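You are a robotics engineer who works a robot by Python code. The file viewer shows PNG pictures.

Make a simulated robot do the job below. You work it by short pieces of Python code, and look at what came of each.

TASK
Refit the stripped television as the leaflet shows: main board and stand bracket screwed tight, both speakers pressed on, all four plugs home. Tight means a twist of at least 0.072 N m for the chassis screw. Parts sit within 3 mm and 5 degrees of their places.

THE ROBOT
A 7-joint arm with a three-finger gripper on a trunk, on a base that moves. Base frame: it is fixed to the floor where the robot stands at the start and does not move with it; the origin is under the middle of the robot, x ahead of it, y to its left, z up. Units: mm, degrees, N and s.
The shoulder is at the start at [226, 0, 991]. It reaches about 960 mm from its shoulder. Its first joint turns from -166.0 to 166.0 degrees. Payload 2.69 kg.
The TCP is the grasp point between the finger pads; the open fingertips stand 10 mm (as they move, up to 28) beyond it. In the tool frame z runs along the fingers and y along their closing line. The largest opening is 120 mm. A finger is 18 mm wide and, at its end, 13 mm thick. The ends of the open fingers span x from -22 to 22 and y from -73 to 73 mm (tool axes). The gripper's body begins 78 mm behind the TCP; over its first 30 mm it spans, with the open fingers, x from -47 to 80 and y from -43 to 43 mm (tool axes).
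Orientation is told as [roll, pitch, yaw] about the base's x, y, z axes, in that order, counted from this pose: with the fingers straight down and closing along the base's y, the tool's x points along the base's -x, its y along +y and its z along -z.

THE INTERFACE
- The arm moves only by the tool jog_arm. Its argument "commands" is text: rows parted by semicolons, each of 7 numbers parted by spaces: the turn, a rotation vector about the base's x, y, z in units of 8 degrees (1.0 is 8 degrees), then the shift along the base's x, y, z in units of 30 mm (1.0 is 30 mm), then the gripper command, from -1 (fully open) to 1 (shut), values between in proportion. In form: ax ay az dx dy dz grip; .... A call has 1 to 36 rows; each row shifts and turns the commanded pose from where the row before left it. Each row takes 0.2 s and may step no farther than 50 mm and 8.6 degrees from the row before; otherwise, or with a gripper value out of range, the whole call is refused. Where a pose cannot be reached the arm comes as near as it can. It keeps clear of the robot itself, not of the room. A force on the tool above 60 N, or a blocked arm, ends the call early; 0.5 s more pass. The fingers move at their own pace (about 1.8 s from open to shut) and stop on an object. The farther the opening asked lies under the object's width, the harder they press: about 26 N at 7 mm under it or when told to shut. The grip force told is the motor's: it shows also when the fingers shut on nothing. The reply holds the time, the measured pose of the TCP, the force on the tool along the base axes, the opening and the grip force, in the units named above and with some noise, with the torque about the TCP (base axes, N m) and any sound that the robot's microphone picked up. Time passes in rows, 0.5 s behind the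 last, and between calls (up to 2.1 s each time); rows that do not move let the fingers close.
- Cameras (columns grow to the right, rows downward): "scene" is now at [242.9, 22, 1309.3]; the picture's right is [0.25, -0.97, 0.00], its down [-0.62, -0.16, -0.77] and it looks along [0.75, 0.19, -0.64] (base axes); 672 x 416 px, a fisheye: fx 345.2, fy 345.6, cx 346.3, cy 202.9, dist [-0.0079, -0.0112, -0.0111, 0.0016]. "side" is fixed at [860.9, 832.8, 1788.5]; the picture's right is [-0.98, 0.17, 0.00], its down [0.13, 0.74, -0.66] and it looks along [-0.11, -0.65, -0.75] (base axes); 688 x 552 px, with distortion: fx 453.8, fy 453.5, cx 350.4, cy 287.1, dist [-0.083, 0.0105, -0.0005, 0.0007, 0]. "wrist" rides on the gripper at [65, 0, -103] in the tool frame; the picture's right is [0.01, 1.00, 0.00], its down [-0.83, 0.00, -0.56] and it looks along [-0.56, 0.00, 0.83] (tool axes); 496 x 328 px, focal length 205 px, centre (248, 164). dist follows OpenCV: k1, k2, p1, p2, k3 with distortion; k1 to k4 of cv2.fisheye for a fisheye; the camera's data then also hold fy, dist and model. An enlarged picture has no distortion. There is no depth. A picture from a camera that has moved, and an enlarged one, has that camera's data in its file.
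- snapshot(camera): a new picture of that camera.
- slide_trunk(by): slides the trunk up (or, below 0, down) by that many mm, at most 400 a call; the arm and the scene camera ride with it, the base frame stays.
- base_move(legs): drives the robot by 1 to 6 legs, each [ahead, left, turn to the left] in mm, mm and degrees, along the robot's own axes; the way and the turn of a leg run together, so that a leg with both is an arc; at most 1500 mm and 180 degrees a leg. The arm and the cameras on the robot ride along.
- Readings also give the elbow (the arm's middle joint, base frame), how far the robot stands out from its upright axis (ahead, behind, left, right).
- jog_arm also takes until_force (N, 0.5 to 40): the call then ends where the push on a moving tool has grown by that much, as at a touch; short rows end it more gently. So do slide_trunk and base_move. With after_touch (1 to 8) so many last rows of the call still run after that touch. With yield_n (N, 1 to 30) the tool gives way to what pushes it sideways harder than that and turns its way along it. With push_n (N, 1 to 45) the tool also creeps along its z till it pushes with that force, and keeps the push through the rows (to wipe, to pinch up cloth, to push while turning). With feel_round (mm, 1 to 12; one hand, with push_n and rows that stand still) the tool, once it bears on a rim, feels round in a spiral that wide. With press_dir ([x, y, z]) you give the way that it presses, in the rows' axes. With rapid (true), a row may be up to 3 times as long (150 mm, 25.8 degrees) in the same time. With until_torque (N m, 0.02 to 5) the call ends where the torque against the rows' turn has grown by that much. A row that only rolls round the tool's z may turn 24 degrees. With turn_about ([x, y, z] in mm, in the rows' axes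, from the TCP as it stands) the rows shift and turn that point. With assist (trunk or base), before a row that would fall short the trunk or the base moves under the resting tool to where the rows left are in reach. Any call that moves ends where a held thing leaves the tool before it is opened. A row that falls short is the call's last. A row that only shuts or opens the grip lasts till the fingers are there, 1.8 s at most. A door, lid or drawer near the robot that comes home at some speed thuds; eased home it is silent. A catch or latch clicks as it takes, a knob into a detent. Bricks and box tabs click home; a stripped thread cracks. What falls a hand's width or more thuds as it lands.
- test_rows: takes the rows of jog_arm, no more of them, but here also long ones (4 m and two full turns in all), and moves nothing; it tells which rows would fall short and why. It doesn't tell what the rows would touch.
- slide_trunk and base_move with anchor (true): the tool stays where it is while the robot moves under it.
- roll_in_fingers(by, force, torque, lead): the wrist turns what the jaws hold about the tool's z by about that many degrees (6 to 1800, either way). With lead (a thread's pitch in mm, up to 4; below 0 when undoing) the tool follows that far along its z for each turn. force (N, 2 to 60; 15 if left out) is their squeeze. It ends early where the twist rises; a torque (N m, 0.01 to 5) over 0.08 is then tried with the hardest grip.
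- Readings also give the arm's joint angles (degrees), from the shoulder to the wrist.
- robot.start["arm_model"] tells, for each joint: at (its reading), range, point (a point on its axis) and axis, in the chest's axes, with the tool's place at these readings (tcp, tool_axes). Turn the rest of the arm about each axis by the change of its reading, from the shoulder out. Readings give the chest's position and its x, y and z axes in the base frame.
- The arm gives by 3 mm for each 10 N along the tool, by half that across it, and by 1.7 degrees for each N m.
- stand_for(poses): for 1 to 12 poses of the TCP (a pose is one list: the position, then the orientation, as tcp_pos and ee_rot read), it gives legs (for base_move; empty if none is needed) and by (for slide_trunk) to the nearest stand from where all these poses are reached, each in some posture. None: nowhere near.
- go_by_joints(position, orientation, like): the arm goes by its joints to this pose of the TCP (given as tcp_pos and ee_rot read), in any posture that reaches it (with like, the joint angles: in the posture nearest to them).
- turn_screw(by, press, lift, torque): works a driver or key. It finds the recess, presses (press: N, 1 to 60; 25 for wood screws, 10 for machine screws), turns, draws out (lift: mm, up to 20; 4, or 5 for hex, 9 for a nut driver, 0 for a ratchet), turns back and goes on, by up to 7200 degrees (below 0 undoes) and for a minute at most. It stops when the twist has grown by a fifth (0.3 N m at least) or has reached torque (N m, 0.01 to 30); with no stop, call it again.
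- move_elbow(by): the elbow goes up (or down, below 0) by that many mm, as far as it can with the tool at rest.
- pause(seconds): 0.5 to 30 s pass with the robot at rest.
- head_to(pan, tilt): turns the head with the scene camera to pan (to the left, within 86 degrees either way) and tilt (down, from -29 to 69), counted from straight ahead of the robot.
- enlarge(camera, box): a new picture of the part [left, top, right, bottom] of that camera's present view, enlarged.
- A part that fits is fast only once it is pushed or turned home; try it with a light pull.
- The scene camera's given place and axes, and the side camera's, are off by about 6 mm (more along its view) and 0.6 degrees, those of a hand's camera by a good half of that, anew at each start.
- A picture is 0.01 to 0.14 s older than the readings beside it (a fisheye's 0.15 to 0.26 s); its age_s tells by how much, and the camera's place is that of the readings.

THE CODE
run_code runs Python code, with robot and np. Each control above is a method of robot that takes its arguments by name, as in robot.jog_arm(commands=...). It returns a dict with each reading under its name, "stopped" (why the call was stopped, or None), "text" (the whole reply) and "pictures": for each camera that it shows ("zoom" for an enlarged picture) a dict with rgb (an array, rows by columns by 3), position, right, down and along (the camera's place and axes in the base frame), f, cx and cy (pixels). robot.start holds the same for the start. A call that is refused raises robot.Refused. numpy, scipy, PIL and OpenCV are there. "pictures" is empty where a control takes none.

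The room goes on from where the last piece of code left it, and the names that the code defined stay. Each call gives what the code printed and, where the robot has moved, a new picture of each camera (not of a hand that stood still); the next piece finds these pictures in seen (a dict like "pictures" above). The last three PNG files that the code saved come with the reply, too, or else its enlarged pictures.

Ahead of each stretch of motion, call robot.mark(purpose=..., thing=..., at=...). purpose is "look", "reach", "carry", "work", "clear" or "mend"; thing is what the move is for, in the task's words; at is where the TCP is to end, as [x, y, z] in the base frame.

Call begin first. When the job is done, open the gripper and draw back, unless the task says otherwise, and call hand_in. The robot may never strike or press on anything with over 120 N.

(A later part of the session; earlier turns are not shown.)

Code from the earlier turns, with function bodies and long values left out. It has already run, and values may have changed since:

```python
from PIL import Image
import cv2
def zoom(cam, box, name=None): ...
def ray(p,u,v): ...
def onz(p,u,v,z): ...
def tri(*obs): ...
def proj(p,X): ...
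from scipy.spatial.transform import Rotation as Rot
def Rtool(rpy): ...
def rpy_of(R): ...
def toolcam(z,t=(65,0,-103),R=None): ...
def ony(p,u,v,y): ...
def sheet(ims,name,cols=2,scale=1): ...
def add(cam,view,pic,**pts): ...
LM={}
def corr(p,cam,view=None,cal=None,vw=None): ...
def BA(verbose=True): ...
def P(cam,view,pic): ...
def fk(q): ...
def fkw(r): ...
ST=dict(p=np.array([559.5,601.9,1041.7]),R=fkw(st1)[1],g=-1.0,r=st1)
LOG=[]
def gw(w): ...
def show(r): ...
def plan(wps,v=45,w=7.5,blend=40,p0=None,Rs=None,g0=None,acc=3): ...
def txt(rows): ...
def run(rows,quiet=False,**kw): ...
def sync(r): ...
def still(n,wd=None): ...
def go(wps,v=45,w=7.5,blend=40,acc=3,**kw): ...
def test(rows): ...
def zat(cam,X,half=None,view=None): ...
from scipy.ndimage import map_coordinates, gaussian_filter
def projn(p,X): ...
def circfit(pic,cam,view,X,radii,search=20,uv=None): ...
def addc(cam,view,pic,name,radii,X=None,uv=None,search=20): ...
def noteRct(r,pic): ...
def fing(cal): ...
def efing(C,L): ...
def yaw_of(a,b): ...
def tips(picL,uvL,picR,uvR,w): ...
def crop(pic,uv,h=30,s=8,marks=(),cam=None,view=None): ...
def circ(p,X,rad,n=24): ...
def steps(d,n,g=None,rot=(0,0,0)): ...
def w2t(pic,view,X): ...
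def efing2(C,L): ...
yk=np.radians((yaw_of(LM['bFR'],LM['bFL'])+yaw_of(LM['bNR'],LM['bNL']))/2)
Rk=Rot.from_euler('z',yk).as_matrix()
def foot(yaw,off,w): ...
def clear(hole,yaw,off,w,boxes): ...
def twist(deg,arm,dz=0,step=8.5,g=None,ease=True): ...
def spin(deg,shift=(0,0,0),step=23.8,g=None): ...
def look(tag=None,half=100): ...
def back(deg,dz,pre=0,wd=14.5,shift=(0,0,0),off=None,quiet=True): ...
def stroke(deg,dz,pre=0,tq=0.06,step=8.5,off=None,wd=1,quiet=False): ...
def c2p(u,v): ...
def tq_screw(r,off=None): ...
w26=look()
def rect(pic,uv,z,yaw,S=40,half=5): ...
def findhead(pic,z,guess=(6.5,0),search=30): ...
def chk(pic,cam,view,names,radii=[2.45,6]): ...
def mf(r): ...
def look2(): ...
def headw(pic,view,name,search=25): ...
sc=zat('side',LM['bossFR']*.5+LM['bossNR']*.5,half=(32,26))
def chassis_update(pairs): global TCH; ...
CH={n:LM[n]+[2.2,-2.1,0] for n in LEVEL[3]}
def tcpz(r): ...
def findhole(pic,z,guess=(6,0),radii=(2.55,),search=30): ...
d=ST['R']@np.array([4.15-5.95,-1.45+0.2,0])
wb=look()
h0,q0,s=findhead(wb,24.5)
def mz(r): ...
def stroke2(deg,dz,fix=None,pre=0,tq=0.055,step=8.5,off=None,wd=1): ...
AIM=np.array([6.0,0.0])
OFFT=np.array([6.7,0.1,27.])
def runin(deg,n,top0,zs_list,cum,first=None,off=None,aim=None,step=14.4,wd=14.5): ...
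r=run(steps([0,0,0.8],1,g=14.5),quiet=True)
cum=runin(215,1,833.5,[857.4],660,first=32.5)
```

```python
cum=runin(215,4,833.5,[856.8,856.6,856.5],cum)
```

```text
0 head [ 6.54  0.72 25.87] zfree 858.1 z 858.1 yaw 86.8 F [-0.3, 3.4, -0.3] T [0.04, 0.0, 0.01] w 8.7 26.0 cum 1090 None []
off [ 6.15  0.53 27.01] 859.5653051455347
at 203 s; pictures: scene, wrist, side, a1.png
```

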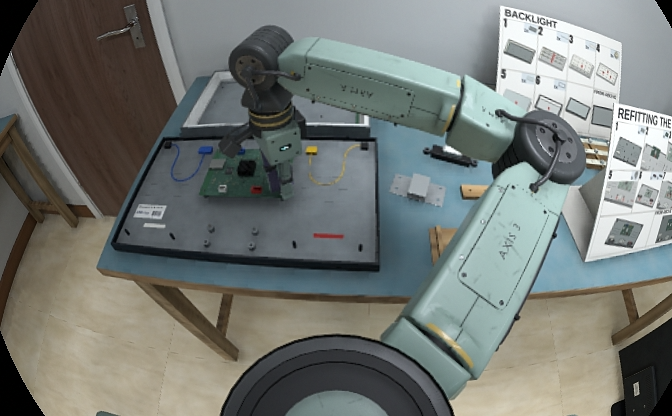

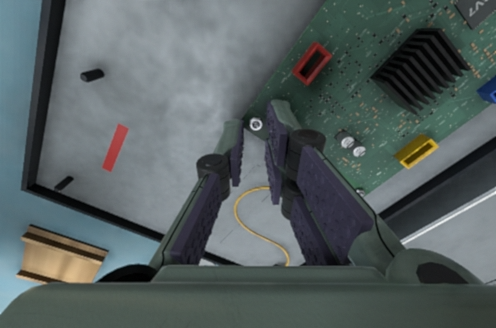

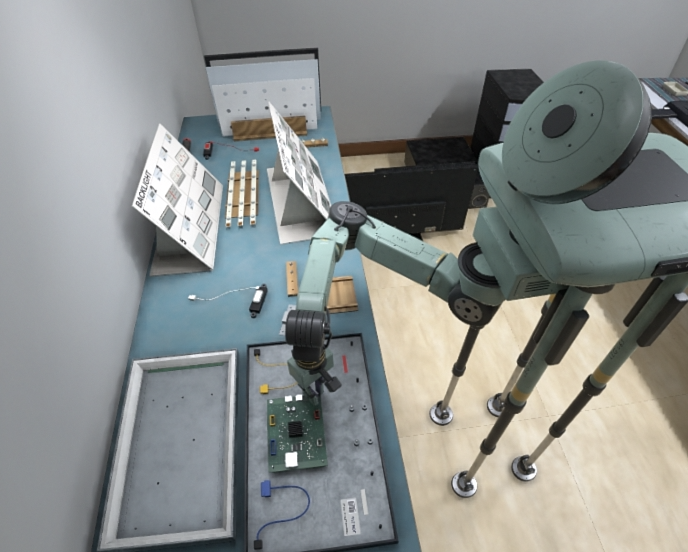

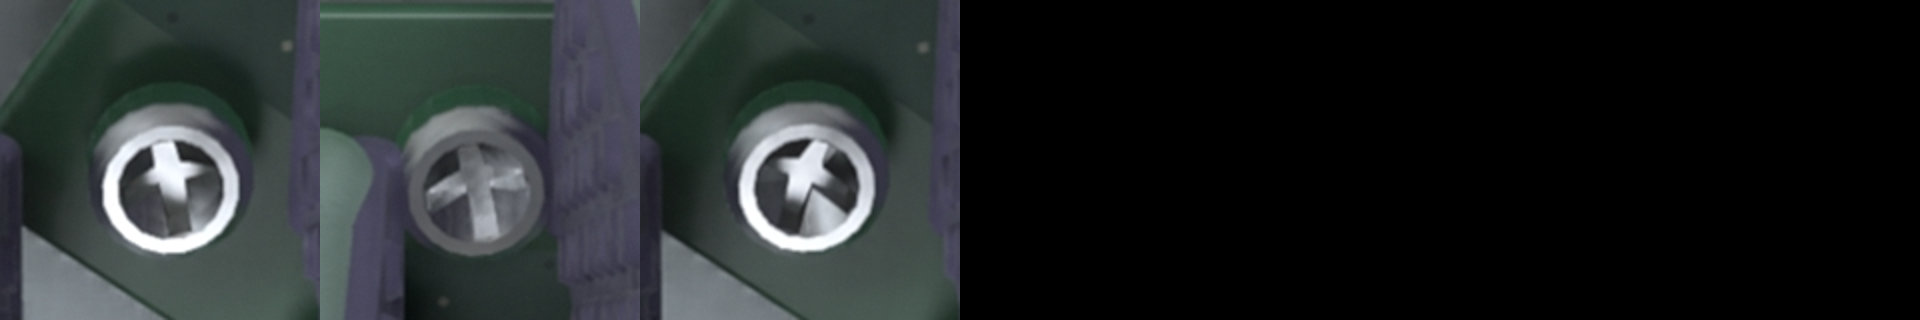

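```python
for p,R,x in LOG[-3:]: print(np.round(p,1),x['tcp_pos'],np.round(fkw(x)[0],1),x['chest position'])
print(seen['wrist']['position'],seen['scene']['position'])
r=run(steps([0,0,-4],8),until_force=1.5)
r=stroke2(215,0.3,step=14.4); show(r); wb=look()
sheet([crop(w,(245,185),h=80,s=3) for w in [wb]],'a1.png',cols=1)
```

```text
[857.1 328.  856.8] [857.8, 327.7, 858.5] [857.8 327.2 857.6] [356.3, 228.8, 991.0]
[853.9 340.5 856.3] [854.5, 341.4, 857.2] [855.5 342.3 859. ] [357.4, 231.0, 994.3]
[857.1 328.  856.6] [856.5, 327.1, 859.3] [859.  328.7 859.8] [357.6, 230.8, 993.8]
[822.2 383.5 960.3] [ 464.9  229.6 1292. ]
t 204.6 tcp [858.1, 328.6, 857.3] [0.0, 0.3, -58.1] fk [858.52 328.66 858.57] [ -0.13   0.29 -58.16] cmd [857.06 328.02 852.6 ] [ -0.1   0.1 -58. ] 
  F [0.3, 0.5, -0.3] T [0.03, -0.02, -0.02] w 14.7 gf 0.1 q [46.6, 96.5, -78.0, 119.1, -78.1, 97.1, -47.9] elbow [723.0, -7.7, 1042.1] stop: stopped in row 4: the force on the tool changed by as much as was asked; the commanded pose now lies on the row's line, as far along as the tool got
  >> joints allow a turn about the tool's z of: [230.0, -120.0]
  >> stopped in row 4: the force on the tool changed by as much as was asked; the commanded pose now lies on the row's line, as far along as the tool got
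t 209.1 tcp [853.8, 341.5, 857.0] [-0.2, 0.2, 87.2] fk [855.94 342.77 858.33] [-0.12  0.1  87.16] cmd [855.25 341.32 857.63] [ 0.   0.3 86.9] 
  F [1.3, 3.4, -0.6] T [0.13, 0.06, 0.0] w 8.7 gf 26.0 q [46.7, 113.7, -87.7, 119.2, -68.2, 80.6, 164.0] elbow [707.9, 13.3, 1137.2] stop: None
  >> joints allow a turn about the tool's z of: [10.0, -340.0]
at 209 s; pictures: scene, wrist, side, a1.png
```

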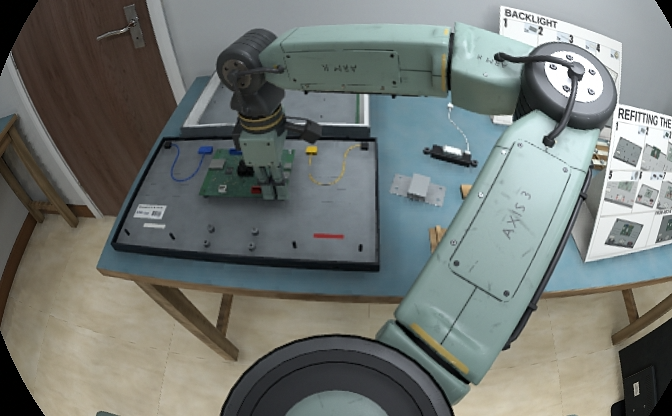

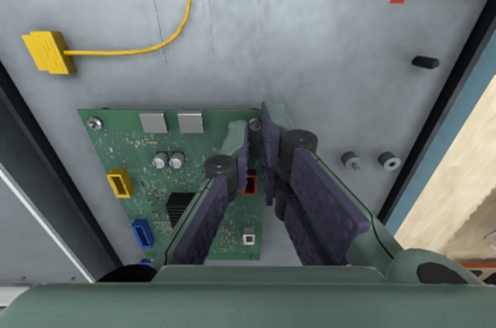

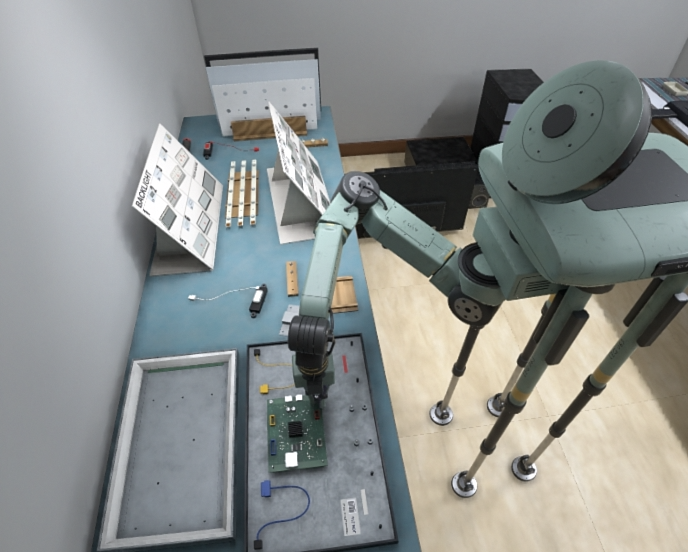

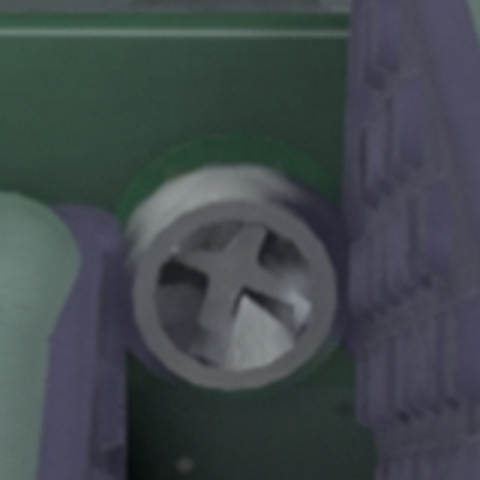

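```python
CHEST=np.mean([x['chest position'] for p,R,x in LOG],0); print(CHEST,np.std([x['chest position'] for p,R,x in LOG],0))
def fkw(r):
    p,R,_=fk(r['joint angles']); A=np.array(r['chest axes']).T; c=np.array(r['chest position'])
    if np.linalg.norm(c-CHEST)<5.5: c=CHEST
    return c+A@p, A@R
D=np.array([np.array(x['tcp_pos'])-fkw(x)[0] for p,R,x in LOG]); print(D.mean(0),D.std(0))
print([(round(x['tcp_pos'][2],1),round(float(fkw(x)[0][2]),1)) for p,R,x in LOG[-16:]])
r=back(215,0.3,shift=(0.2,0.4,0)); wa=look(); print(findhead(wa,26,guess=AIM,search=22))
r=stroke2(215,0.3,step=8.5); show(r); wb=look()
sheet([crop(w,(245,185),h=80,s=3) for w in [wa,wb]],'a1.png',cols=2)
```

```text
[356.08 229.6  991.32] [0.75 0.63 0.9 ]
[-0.28  0.12  0.19] [0.69 0.74 0.82]
[(858.3, 858.8), (858.8, 858.0), (857.4, 857.0), (856.7, 855.3), (858.7, 857.2), (856.7, 856.7), (859.0, 858.8), (860.8, 859.9), (862.2, 860.8), (858.2, 857.8), (858.0, 857.1), (858.5, 857.9), (857.2, 856.0), (859.3, 857.4), (857.3, 856.1), (857.0, 855.7)]
(array([ 5.94,  0.49, 26.  ]), array([248.21, 204.96]), np.float64(9.392313073285619))
t 217.0 tcp [848.2, 338.5, 858.0] [-0.3, 0.4, 142.9] fk [848.48 338.61 855.58] [ -0.21   0.43 142.99] cmd [848.2 338.5 858. ] [ -0.3   0.4 142.9] 
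  F [-1.4, 0.8, 0.3] T [0.02, -0.01, -0.04] w 9.0 gf 25.8 q [47.3, 108.5, -84.3, 120.7, -71.7, 85.3, 110.6] elbow [714.3, 6.1, 1107.1] stop: stopped in row 22: the torque grew by the amount asked; the commanded pose is now the measured one
  >> joints allow a turn about the tool's z of: [60.0, -280.0]
  >> stopped in row 22: the torque grew by the amount asked; the commanded pose is now the measured one
at 217 s; pictures: scene, wrist, side, a1.png
```

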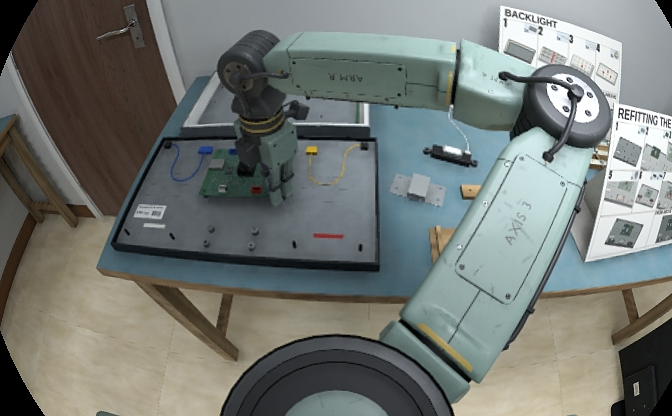

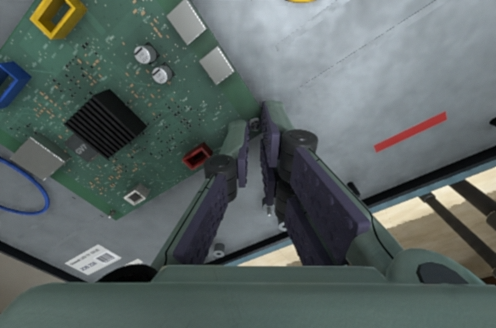

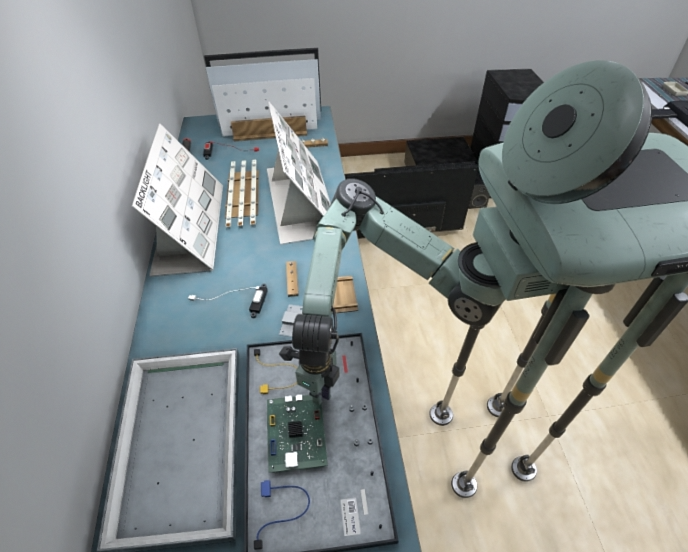

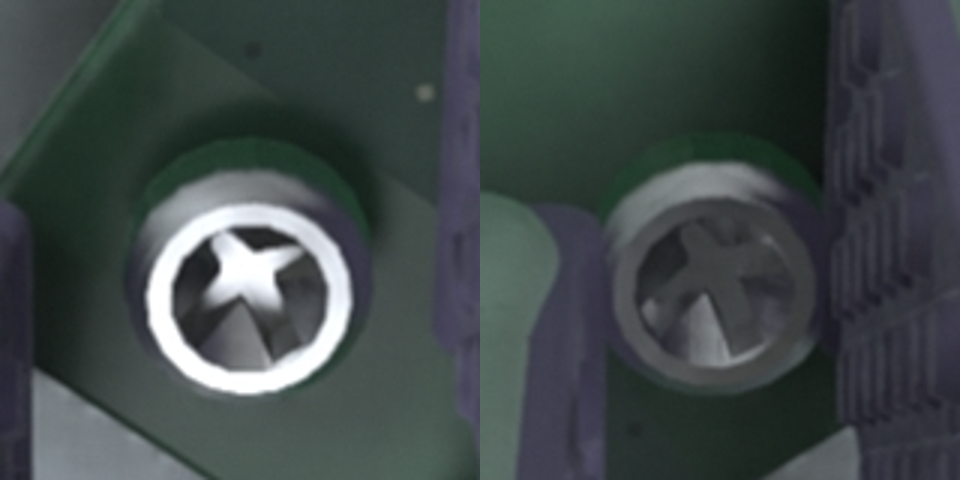

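```python
def sync(r):
    p,R=fkw(r); ST['p']=(0.25*np.array(r['tcp_pos'])+0.75*p) if np.linalg.norm(p-r['tcp_pos'])<3.5 else np.array(r['tcp_pos'],float); ST['R']=Rot.from_matrix([Rtool(r['ee_rot']),R]).mean().as_matrix(); ST['r']=r
def mz(r): return 0.2*r['tcp_pos'][2]+0.8*fkw(r)[0][2]
sync(r); wa=wb; y0=r['ee_rot'][2]; h0,q0,s=findhead(wa,26,guess=AIM,search=15)
r=stroke2(30,0.0,step=6,tq=0.095); show(r); wb=look(); h1,q1,s=findhead(wb,26,guess=AIM,search=15); print(h0,h1)
sheet([rect(wa,q0,26,y0),rect(wb,q1,26,r['ee_rot'][2])],'a1.png')
```

```text
t 218.4 tcp [849.4, 338.7, 856.2] [-0.2, 0.3, 129.0] fk [850.08 339.05 855.96] [ -0.2    0.39 128.85] cmd [849.91 338.96 856.02] [ -0.2    0.35 128.92] 
  F [1.1, 1.2, -0.1] T [0.0, -0.02, -0.04] w 9.0 gf 25.9 q [47.1, 109.1, -84.7, 120.3, -71.3, 84.9, 124.4] elbow [709.4, 4.7, 1111.7] stop: stopped in row 3: the torque grew by the amount asked; the commanded pose is now the measured one
  >> joints allow a turn about the tool's z of: [50.0, -300.0]
  >> stopped in row 3: the torque grew by the amount asked; the commanded pose is now the measured one
[ 6.19 -0.09 26.  ] [ 5.99 -0.05 26.  ]
at 218 s; pictures: scene, wrist, side, a1.png
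```

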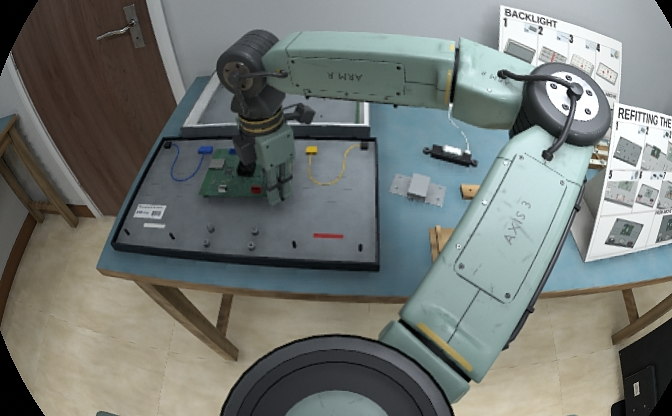

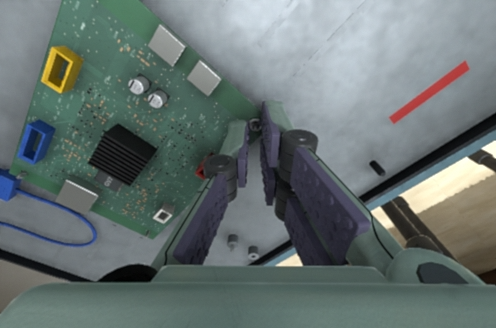

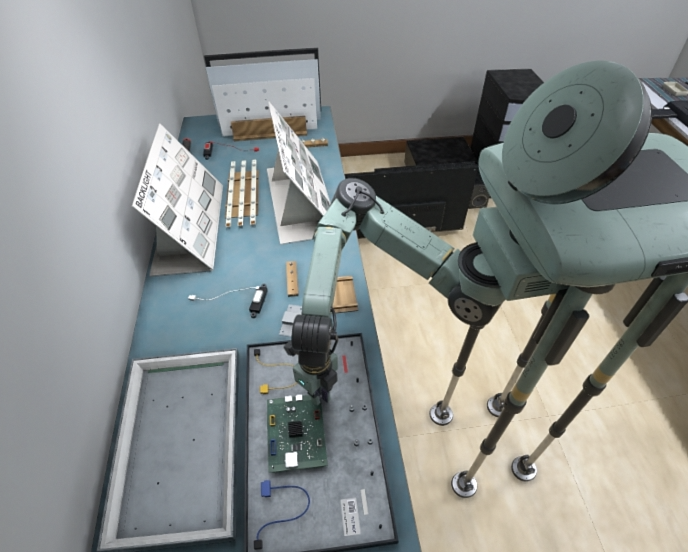

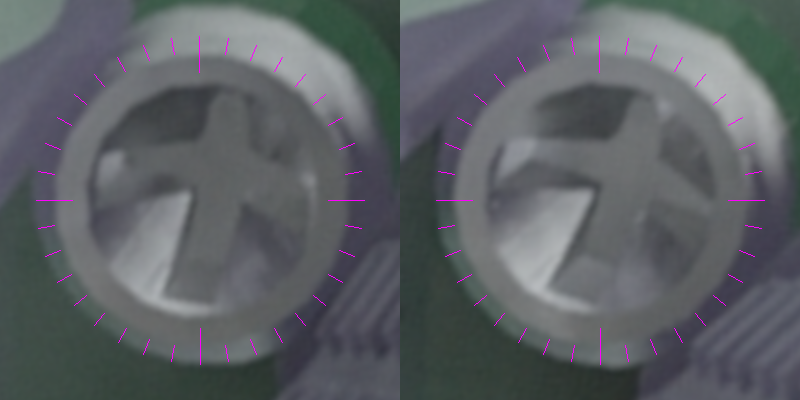

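```python
wa=wb; q0=q1; y0=r['ee_rot'][2]
r=run(still(2))
r=stroke2(18,0.0,step=6,tq=0.10); show(r); wb=look(); h1,q1,s=findhead(wb,26,guess=AIM,search=15); print(h1)
def rectw(pic,cam,view,X,S=40,half=5):
    q,s=circfit(pic,cam,view,X,[2.85,3.68],search=16); p=corr(pic,cam,view); c=onz(p,*q,X[2])
    g=np.linspace(-half,half,2*half*S); Y,Xx=np.meshgrid(-g,-g)
    q=projn(p,np.stack([Xx,Y,0*Y],-1).reshape(-1,3)+c)-0.5
    a=np.stack([map_coordinates(pic['rgb'][...,k].astype(float),[q[:,1],q[:,0]],order=3) for k in range(3)],-1).reshape(len(g),len(g),3)
    a=np.clip(255*(np.clip(a,0,255)/255)**0.7,0,255).astype(np.uint8).copy()
    for k in range(0,360,10):
        r1=3.7 if k%90 else 3.2
        cv2.line(a,tuple(int(half*S+S*r1*f(np.radians(k))) for f in(np.cos,np.sin)),tuple(int(half*S+S*4.1*f(np.radians(k))) for f in(np.cos,np.sin)),(255,0,255),1)
    return a
sheet([rect(wa,q0,26,y0),rect(wb,q1,26,r['ee_rot'][2]),rectw(sc,'side','S',CH['bossFR']+[0,0,5.2])],'a1.png',cols=3)
```

```text
t 218.8 tcp [849.4, 338.7, 856.2] [-0.2, 0.3, 129.0] fk [849.44 339.19 855.75] [ -0.17   0.4  129.05] cmd [849.91 338.96 856.02] [ -0.2    0.35 128.92] 
  F [-0.3, 0.3, -0.1] T [-0.01, 0.0, -0.01] w 9.0 gf 26.3 q [47.1, 109.1, -84.7, 120.4, -71.3, 84.9, 124.3] elbow [709.4, 4.7, 1111.7] stop: None
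  >> mean force: [0.33, -0.05, -0.18]
  >> joints allow a turn about the tool's z of: [50.0, -300.0]
t 220.2 tcp [850.7, 340.3, 856.6] [-0.3, 0.4, 110.9] fk [851.23 340.32 855.76] [ -0.26   0.34 110.9 ] cmd [851.77 340.03 856.02] [ -0.2    0.35 110.92] 
  F [0.5, 0.2, 0.2] T [0.02, 0.01, 0.07] w 9.0 gf 25.8 q [46.7, 108.3, -84.4, 120.0, -71.8, 85.7, 142.6] elbow [715.9, 1.7, 1108.0] stop: None
  >> joints allow a turn about the tool's z of: [30.0, -320.0]
[ 5.55 -0.04 26.  ]
at 220 s; pictures: scene, wrist, side, a1.png
```

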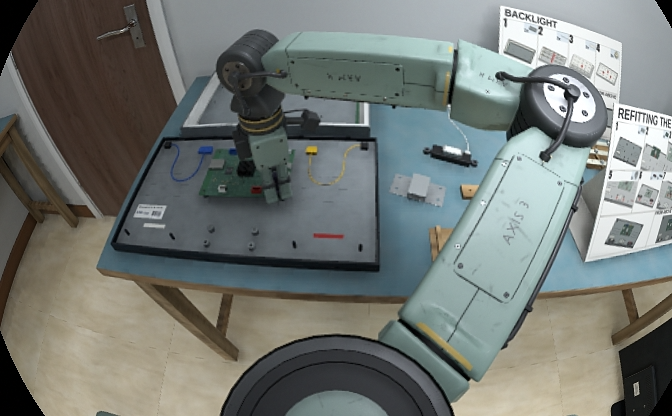

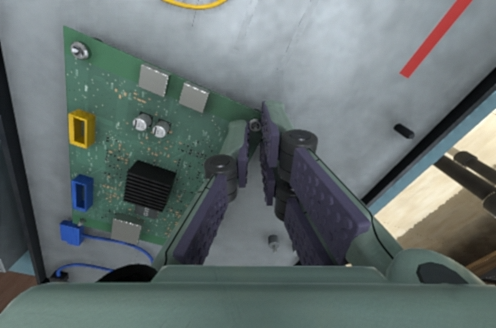

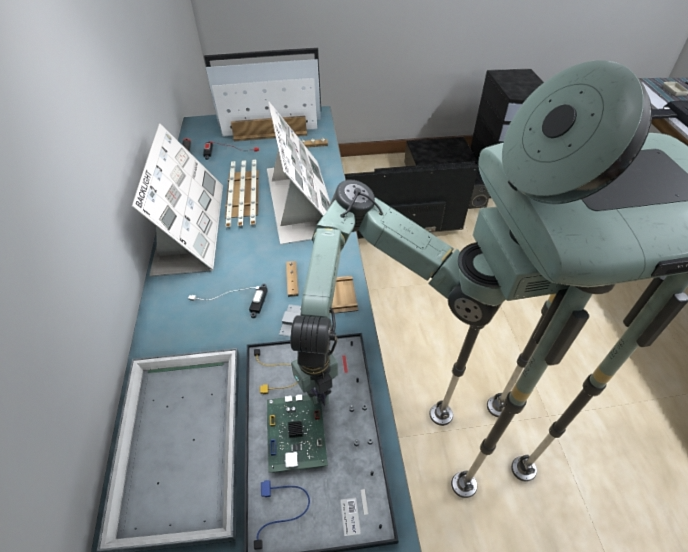

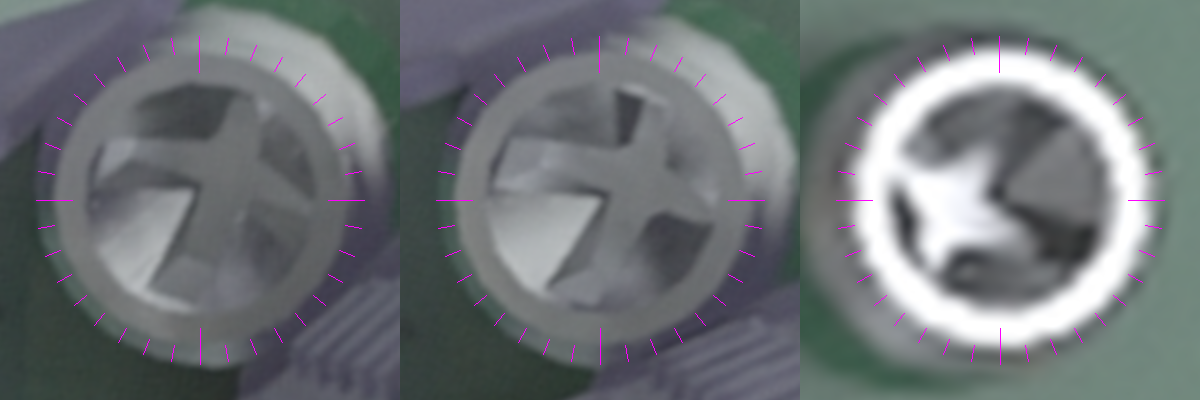

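```python
def notch(h,backdeg=0,zh=26.0,tw1=24,tw2=32,wd=14.5):
    """h: head in the tool frame now. Final tightening in the notch of the paired fingers."""
    c=ST['p']+ST['R']@np.array([h[0]+0.4,h[1],27]); yaw=rpy_of(ST['R'])[2]+backdeg
    Rn=Rtool([0,0,yaw]); pn=c-Rn@np.array([0.4,1.2,27]); pn[2]=ST['p'][2]+0.35
    n=max(2,int(np.ceil(abs(backdeg)/20))); rows=[]; p0,R0_=ST['p'].copy(),ST['R'].copy(); o0=R0_.T@(c-p0); rv=Rot.from_matrix(Rn@R0_.T).as_rotvec(); pp,RR=p0,R0_
    for k in range(1,n+1):
        u=k/n; R=Rot.from_rotvec(rv*u).as_matrix()@R0_; p=c-R@((1-u)*o0+u*np.array([0.4,1.2,27])); p[2]=pn[2]
        rows.append(np.r_[np.degrees(rv)/n/8,(p-pp)/30,gw(wd)]); pp=p
    r=run(still(1,wd)+rows,rapid=True,quiet=True)
    wa=look2(); h0,q0,s=findhead(wa,zh,guess=(0,1.2),search=22); y0=r['ee_rot'][2]; print('head',h0,s,'z',mz(r),r['wrist_force'])
    e=np.array([h0[0],h0[1]-1.4,0]); assert np.linalg.norm(e)<2.6
    rows=steps(ST['R']@e,1) if np.linalg.norm(e)>0.7 else []
    a,arm=twist(-tw1,ST['R']@np.array([0.2,2.0,27]),step=8,g=0)
    b,arm=twist(-tw2,arm,step=3.2,g=8,dz=4.0)
    b[0][5]+=1.5/30; b[1][5]+=1.5/30
    r=run(rows+still(1,0)+a+b,until_torque=0.2)
    return rect(wa,q0,zh,y0)
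im0=notch(h1,backdeg=40)
wb=look2(); sheet([im0,wb],'a1.png')
sb=zat('side',LM['bossbL']*.5+LM['bossbR']*.5); chk(sb,'side','S',['bossbL','bossbR'])
```

```text
head [-0.3   1.67 26.  ] 4.95825016275165 z 856.9179092652909 [0.6, 0.4, 1.1]
t 225.0 tcp [854.4, 333.9, 863.7] [-0.2, 0.1, 95.1] fk [855.21 334.37 862.77] [-0.13  0.07 94.93] cmd [855.5  334.14 863.37] [ 0.    0.   94.92] 
  F [0.7, 0.4, -0.3] T [-0.03, 0.0, -0.01] w 7.9 gf 0.1 q [47.7, 110.2, -84.6, 119.1, -69.9, 84.8, 156.5] elbow [709.5, 3.9, 1120.1] stop: None
  >> joints allow a turn about the tool's z of: [20.0, -330.0]
bossbL [ 2.22 -2.01  0.  ] 6.4
bossbR [ 2.08 -2.22  0.  ] 6.2
at 225 s; pictures: scene, wrist, side, a1.png
```

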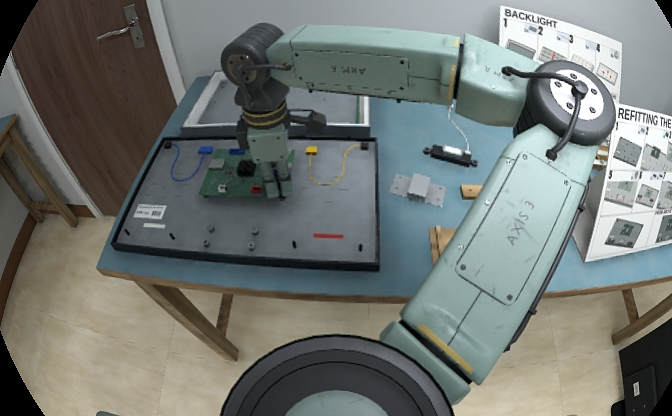

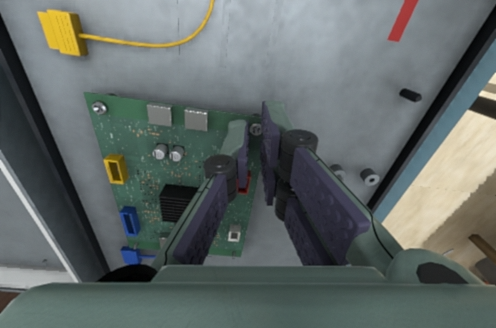

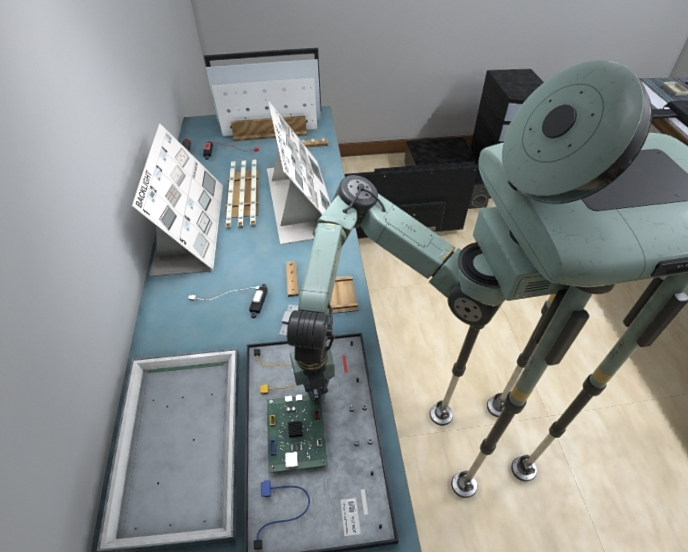

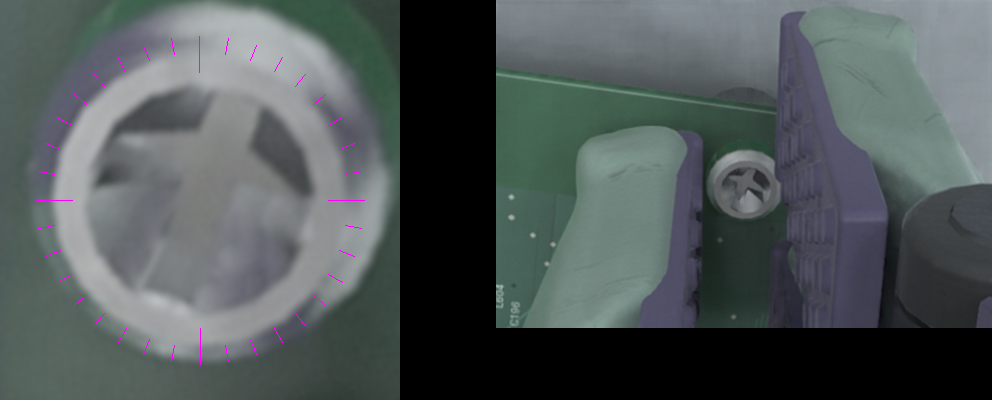

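```python
h1,q1,s=findhead(wb,32.6,guess=(0,1),search=22); print(h1,s)
wf=zat('wrist',CH['bossFR']+[0,0,5])
sheet([im0,rect(wb,q1,32.6,95.0),rectw(wf,'wrist',None,CH['bossFR']+[0,0,5.2])],'a1.png',cols=3)
```

```text
[-0.28  0.99 32.6 ] 3.8446067848072096
at 225 s; pictures: a1.png
```

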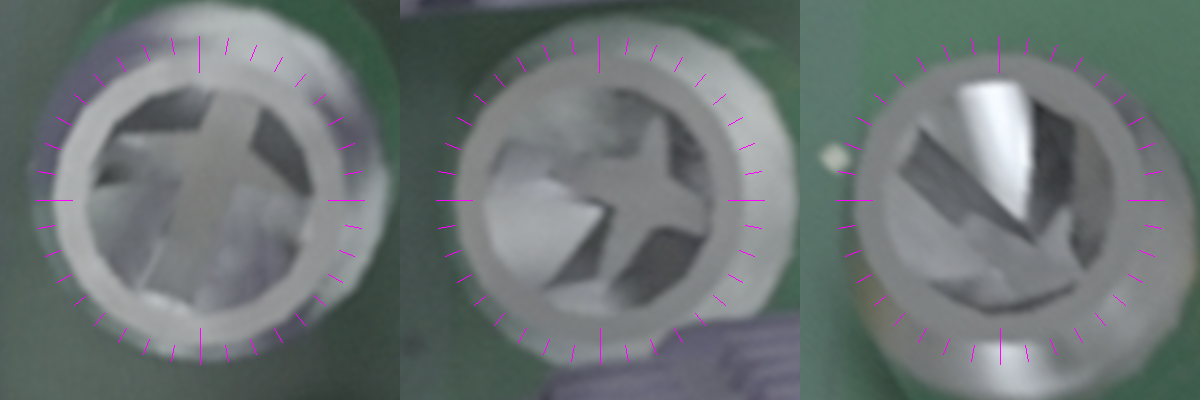

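```python
import glob,os
def stretch(a):
    g=a.astype(float).mean(2); h=g.shape[0]//2; m=g[h-int(h*.6):h+int(h*.6),h-int(h*.6):h+int(h*.6)]; lo,hi=np.percentile(m,1),np.percentile(m,99.5)
    o=np.clip((g-lo)/(hi-lo),0,1)*255; o=np.stack([o]*3,-1).astype(np.uint8); o[(a==[255,0,255]).all(2)]=[255,0,255]; return o
ws=[look2() for i in range(5)]; wm=dict(ws[0]); wm['rgb']=np.mean([w['rgb'] for w in ws],0)
fs=sorted(glob.glob('*_zoom.png')); print(fs[-14:])
prev=dict(w26); cands=[f for f in fs[-14:] if Image.open(f).size==(496,328)]
sheet([np.array(Image.open(f).convert('RGB'))[::2,::2] for f in cands],'a2.png',cols=6); print(cands)
sheet([stretch(rect(wm,q1,32.6,95.0,S=80,half=4))],'a1.png',cols=1)
```

```text
[]
Traceback (most recent call last):
  File "code76", line 9, in <module>
    sheet([np.array(Image.open(f).convert('RGB'))[::2,::2] for f in cands],'a2.png',cols=6); print(cands)
    ~~~~~^^^^^^^^^^^^^^^^^^^^^^^^^^^^^^^^^^^^^^^^^^^^^^^^^^^^^^^^^^^^^^^^^^^^^^^^^^^^^^^^^^
  File "code13", line 4, in sheet
    h=max(i.shape[0] for i in ims); w=max(i.shape[1] for i in ims)
ValueError: max() iterable argument is empty
at 225 s; pictures: 350_zoom.png, 351_zoom.png, 352_zoom.png
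```

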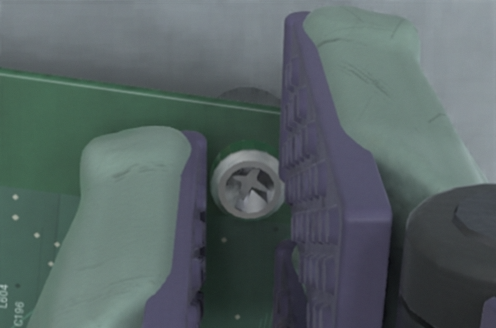

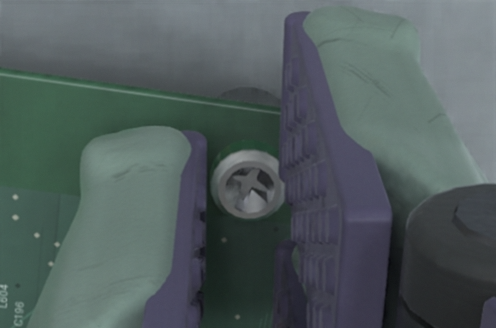

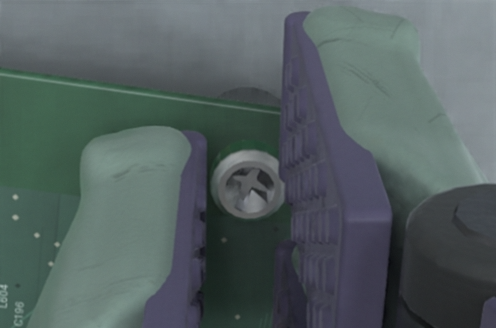

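```python
big=lambda a:np.array(Image.fromarray(a).crop((40,40,360,360)).resize((640,640),Image.NEAREST))
sheet([stretch(rect(wa,q0,26,129,S=80,half=4)),stretch(big(im0)),stretch(rect(wm,q1,32.6,95.0,S=80,half=4))],'a1.png',cols=3)
```

```text
at 225 s; pictures: a1.png
```

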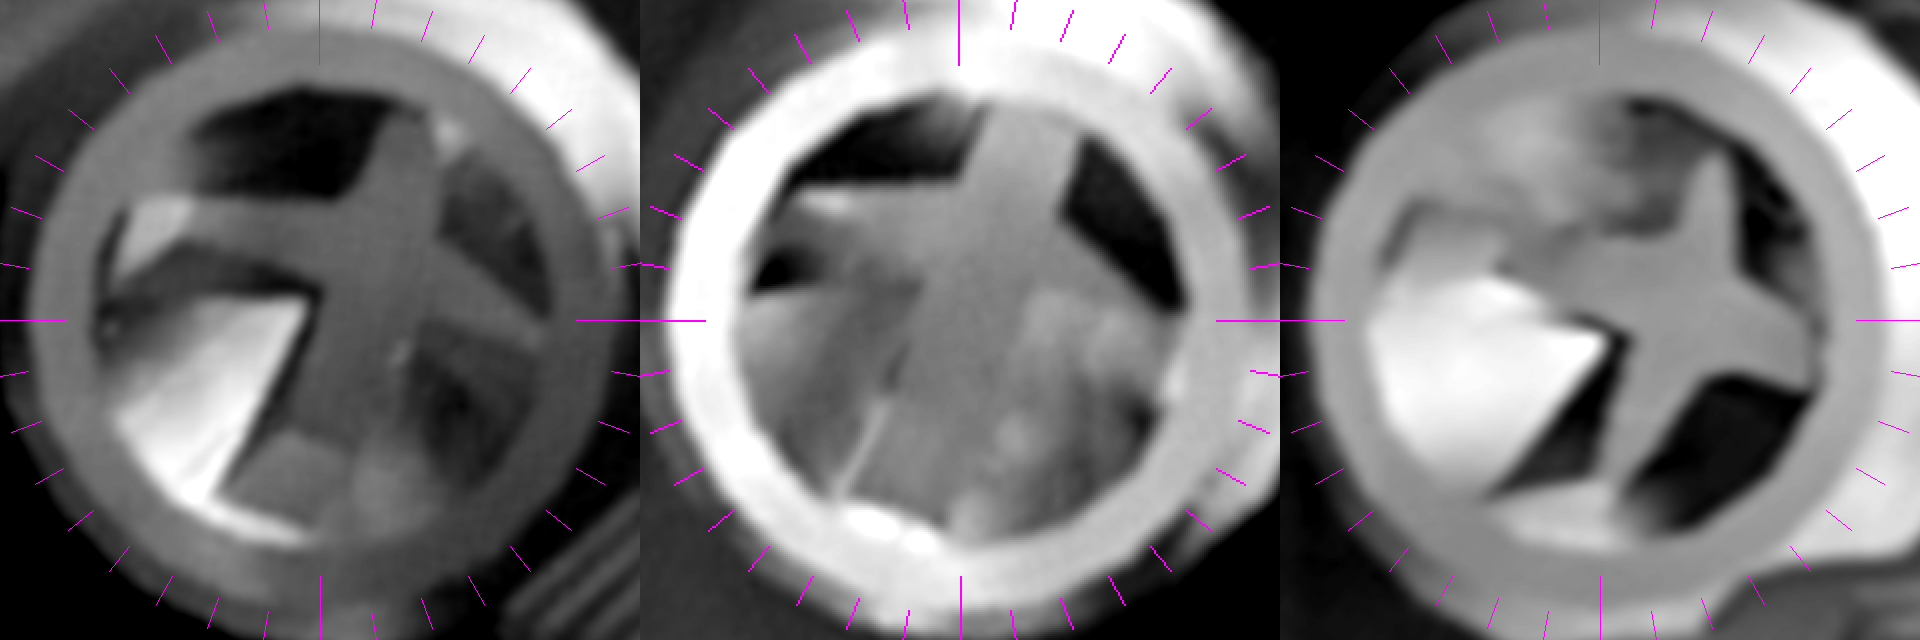

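```python
tw,_=twist(50,ST['R']@np.array([0.1,1.0,27]),step=17,g=14.5,dz=-4.5)
r=run(tw,rapid=True,quiet=True)
r=run(steps([0,0,-4],8),until_force=1.5)
wa=look2(); h0,q0,s=findhead(wa,26,guess=(0,1.2),search=22); y0=r['ee_rot'][2]; print('head',h0,s)
e=np.array([h0[0],h0[1]-1.4,0]); assert np.linalg.norm(e)<2.6
rows=steps(ST['R']@e,1) if np.linalg.norm(e)>0.7 else []
a,arm=twist(-32,ST['R']@np.array([0.2,2.0,27]),step=8,g=0)
r=run(rows+still(1,0)+a,until_torque=0.10); print(len(rows))
wb=look2(); sheet([rect(wa,q0,26,y0),wb],'a1.png')
```

```text
t 228.1 tcp [853.9, 336.3, 858.5] [-0.2, 0.0, 144.8] fk [854.15 335.88 856.02] [ -0.17  -0.09 144.81] cmd [855.   334.83 854.87] [  0.     0.   144.92] 
  F [0.2, 0.2, 1.2] T [0.03, -0.01, -0.01] w 14.6 gf 0.3 q [46.9, 104.1, -82.2, 119.5, -73.9, 89.5, 108.7] elbow [720.4, -1.0, 1083.8] stop: stopped in row 8: the force on the tool changed by as much as was asked; the commanded pose now lies on the row's line, as far along as the tool got
  >> joints allow a turn about the tool's z of: [70.0, -280.0]
  >> stopped in row 8: the force on the tool changed by as much as was asked; the commanded pose now lies on the row's line, as far along as the tool got
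head [-0.05  1.01 26.  ] 4.769995362073692
t 230.4 tcp [856.9, 337.1, 857.0] [-0.7, -0.1, 124.2] fk [857.63 337.02 855.42] [ -0.86  -0.04 124.3 ] cmd [854.82 335.22 856.64] [ -0.18  -0.04 112.81] 
  F [4.1, 2.3, -1.1] T [0.0, -0.06, -0.01] w 0.0 gf 20.0 q [47.2, 106.6, -83.7, 119.4, -73.0, 86.5, 128.4] elbow [716.2, 1.0, 1096.0] stop: stopped in row 5: the torque grew by the amount asked; the commanded pose is now the measured one
  >> joints allow a turn about the tool's z of: [50.0, -300.0]
  >> stopped in row 5: the torque grew by the amount asked; the commanded pose is now the measured one
0
at 230 s; pictures: scene, wrist, side, a1.png
```

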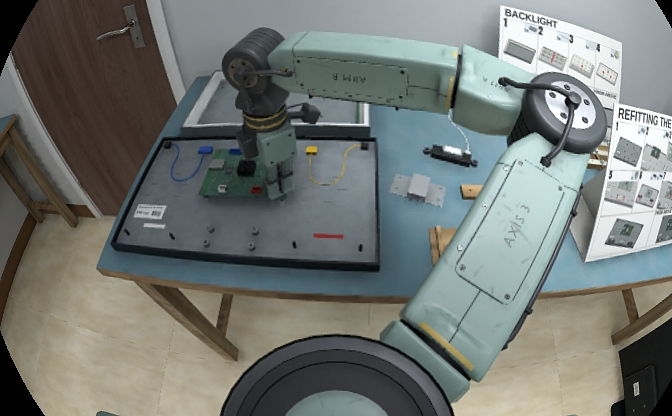

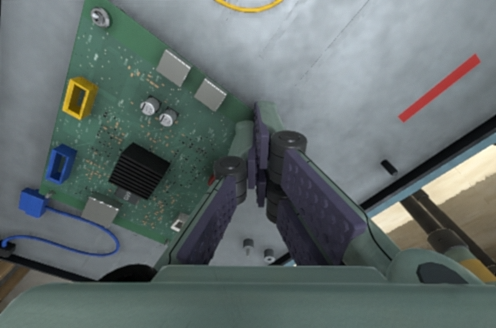

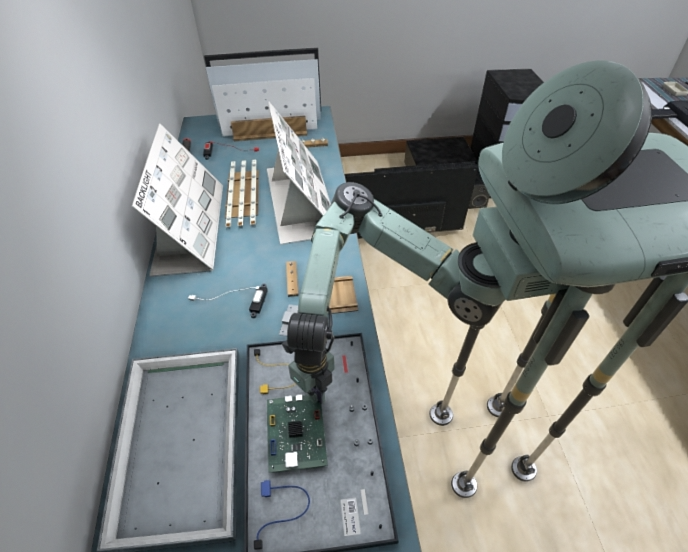

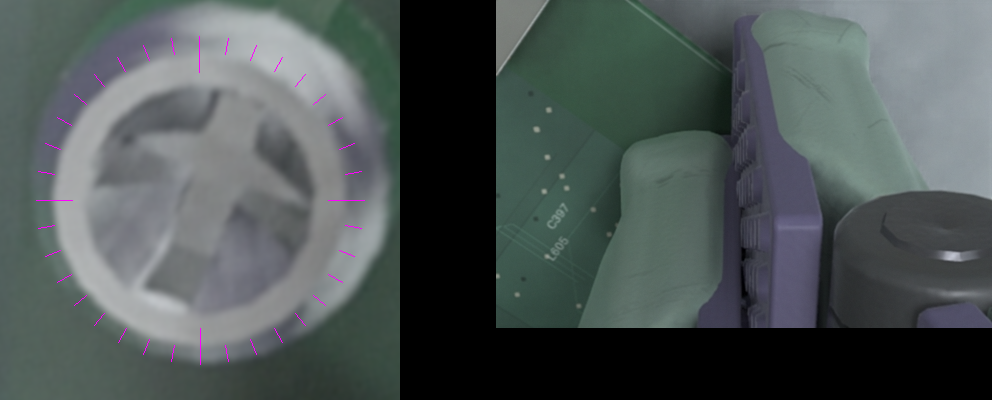

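```python
def notch_out(tw1=12,tw2=27):
    w=ST['r']['gripper_width']; arm=ST['R']@np.array([0.2,4.5-w/2,27])
    a,arm=twist(-tw1,arm,step=8)
    b,arm=twist(-tw2,arm,step=3.0,dz=4.0,g=(None if w<0.5 else 7))
    b[0][5]+=1.5/30; b[1][5]+=1.5/30
    return run(a+b+[np.r_[np.zeros(6),b[-1][6]]],until_torque=0.25)
robot.mark(purpose="clear", thing="chassis screw", at=[858,336,863])
r=notch_out()
sb=zat('side',LM['bossbL']*.5+LM['bossbR']*.5); chk(sb,'side','S',['bossbL','bossbR'])
```

```text
t 232.0 tcp [856.5, 334.3, 860.4] [-0.8, -0.2, 99.7] fk [857.09 334.17 860.33] [-0.77 -0.2  99.67] cmd [858.26 334.4  862.81] [-0.78 -0.07 85.25] 
  F [-0.7, 0.5, 0.6] T [0.02, -0.02, 0.0] w 0.0 gf 21.1 q [48.0, 110.2, -84.9, 119.4, -70.5, 83.9, 151.7] elbow [709.5, 2.2, 1117.4] stop: stopped in row 7: the held thing left the tool; the commanded pose is now the measured one
  >> joints allow a turn about the tool's z of: [20.0, -330.0]
  >> stopped in row 7: the held thing left the tool; the commanded pose is now the measured one
bossbL [ 2.17 -2.    0.  ] 6.4
bossbR [ 2.07 -2.27  0.  ] 6.2
at 232 s; pictures: scene, wrist, side, 361_zoom.png
```

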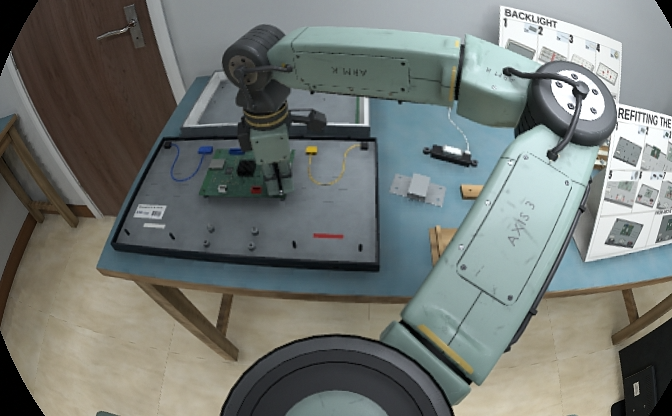

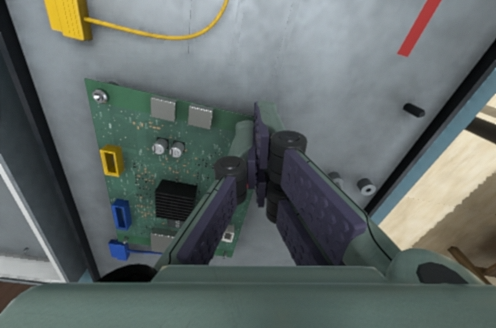

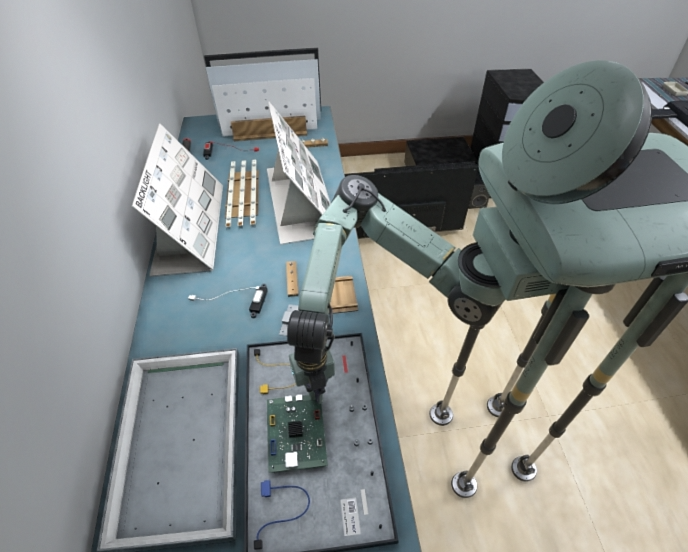

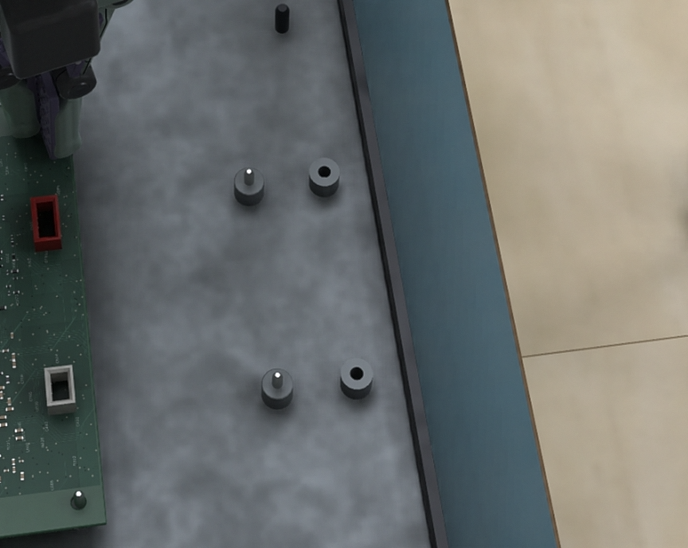

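```python
kc=np.mean([LM[n] for n in('bFL','bFR','bNL','bNR')],0); ykd=np.degrees(yk)
gp=kc+Rk@np.array([-3.3,0,34.3]); print(gp)
robot.mark(purpose="reach", thing="stand bracket", at=[float(x) for x in gp])
p=ST['p'].copy()
wp=[(p+[0,0,28],[0,0,112],None),((p+gp)/2*[1,1,0]+[0,0,895],[0,0,-140],48),(gp+[0,5,55],[0,0,ykd-10],None),(gp+[0,0,25],[0,0,ykd],None)]
r=go(wp,v=34,w=16,blend=22,rapid=True)
w30=[zat('wrist',LM[n]) for n in('bNR','bNL','bFR','bFL')]; sheet(w30,'a1.png')
```

```text
[887.21  81.17 834.34]
t 236.0 tcp [887.3, 79.7, 859.4] [0.1, 0.0, -19.8] fk [887.13  80.9  858.67] [  0.1    0.02 -19.88] cmd [887.21  81.17 859.34] [  0.     0.   -20.12] 
  F [0.4, 0.1, 0.5] T [0.02, -0.01, 0.01] w 47.5 gf 0.0 q [75.2, 97.8, -79.9, 110.7, -79.0, 96.5, -123.3] elbow [579.3, -105.6, 1047.5] stop: None
  >> joints allow a turn about the tool's z of: [200.0, -50.0]
at 236 s; pictures: scene, wrist, side, a1.png
```

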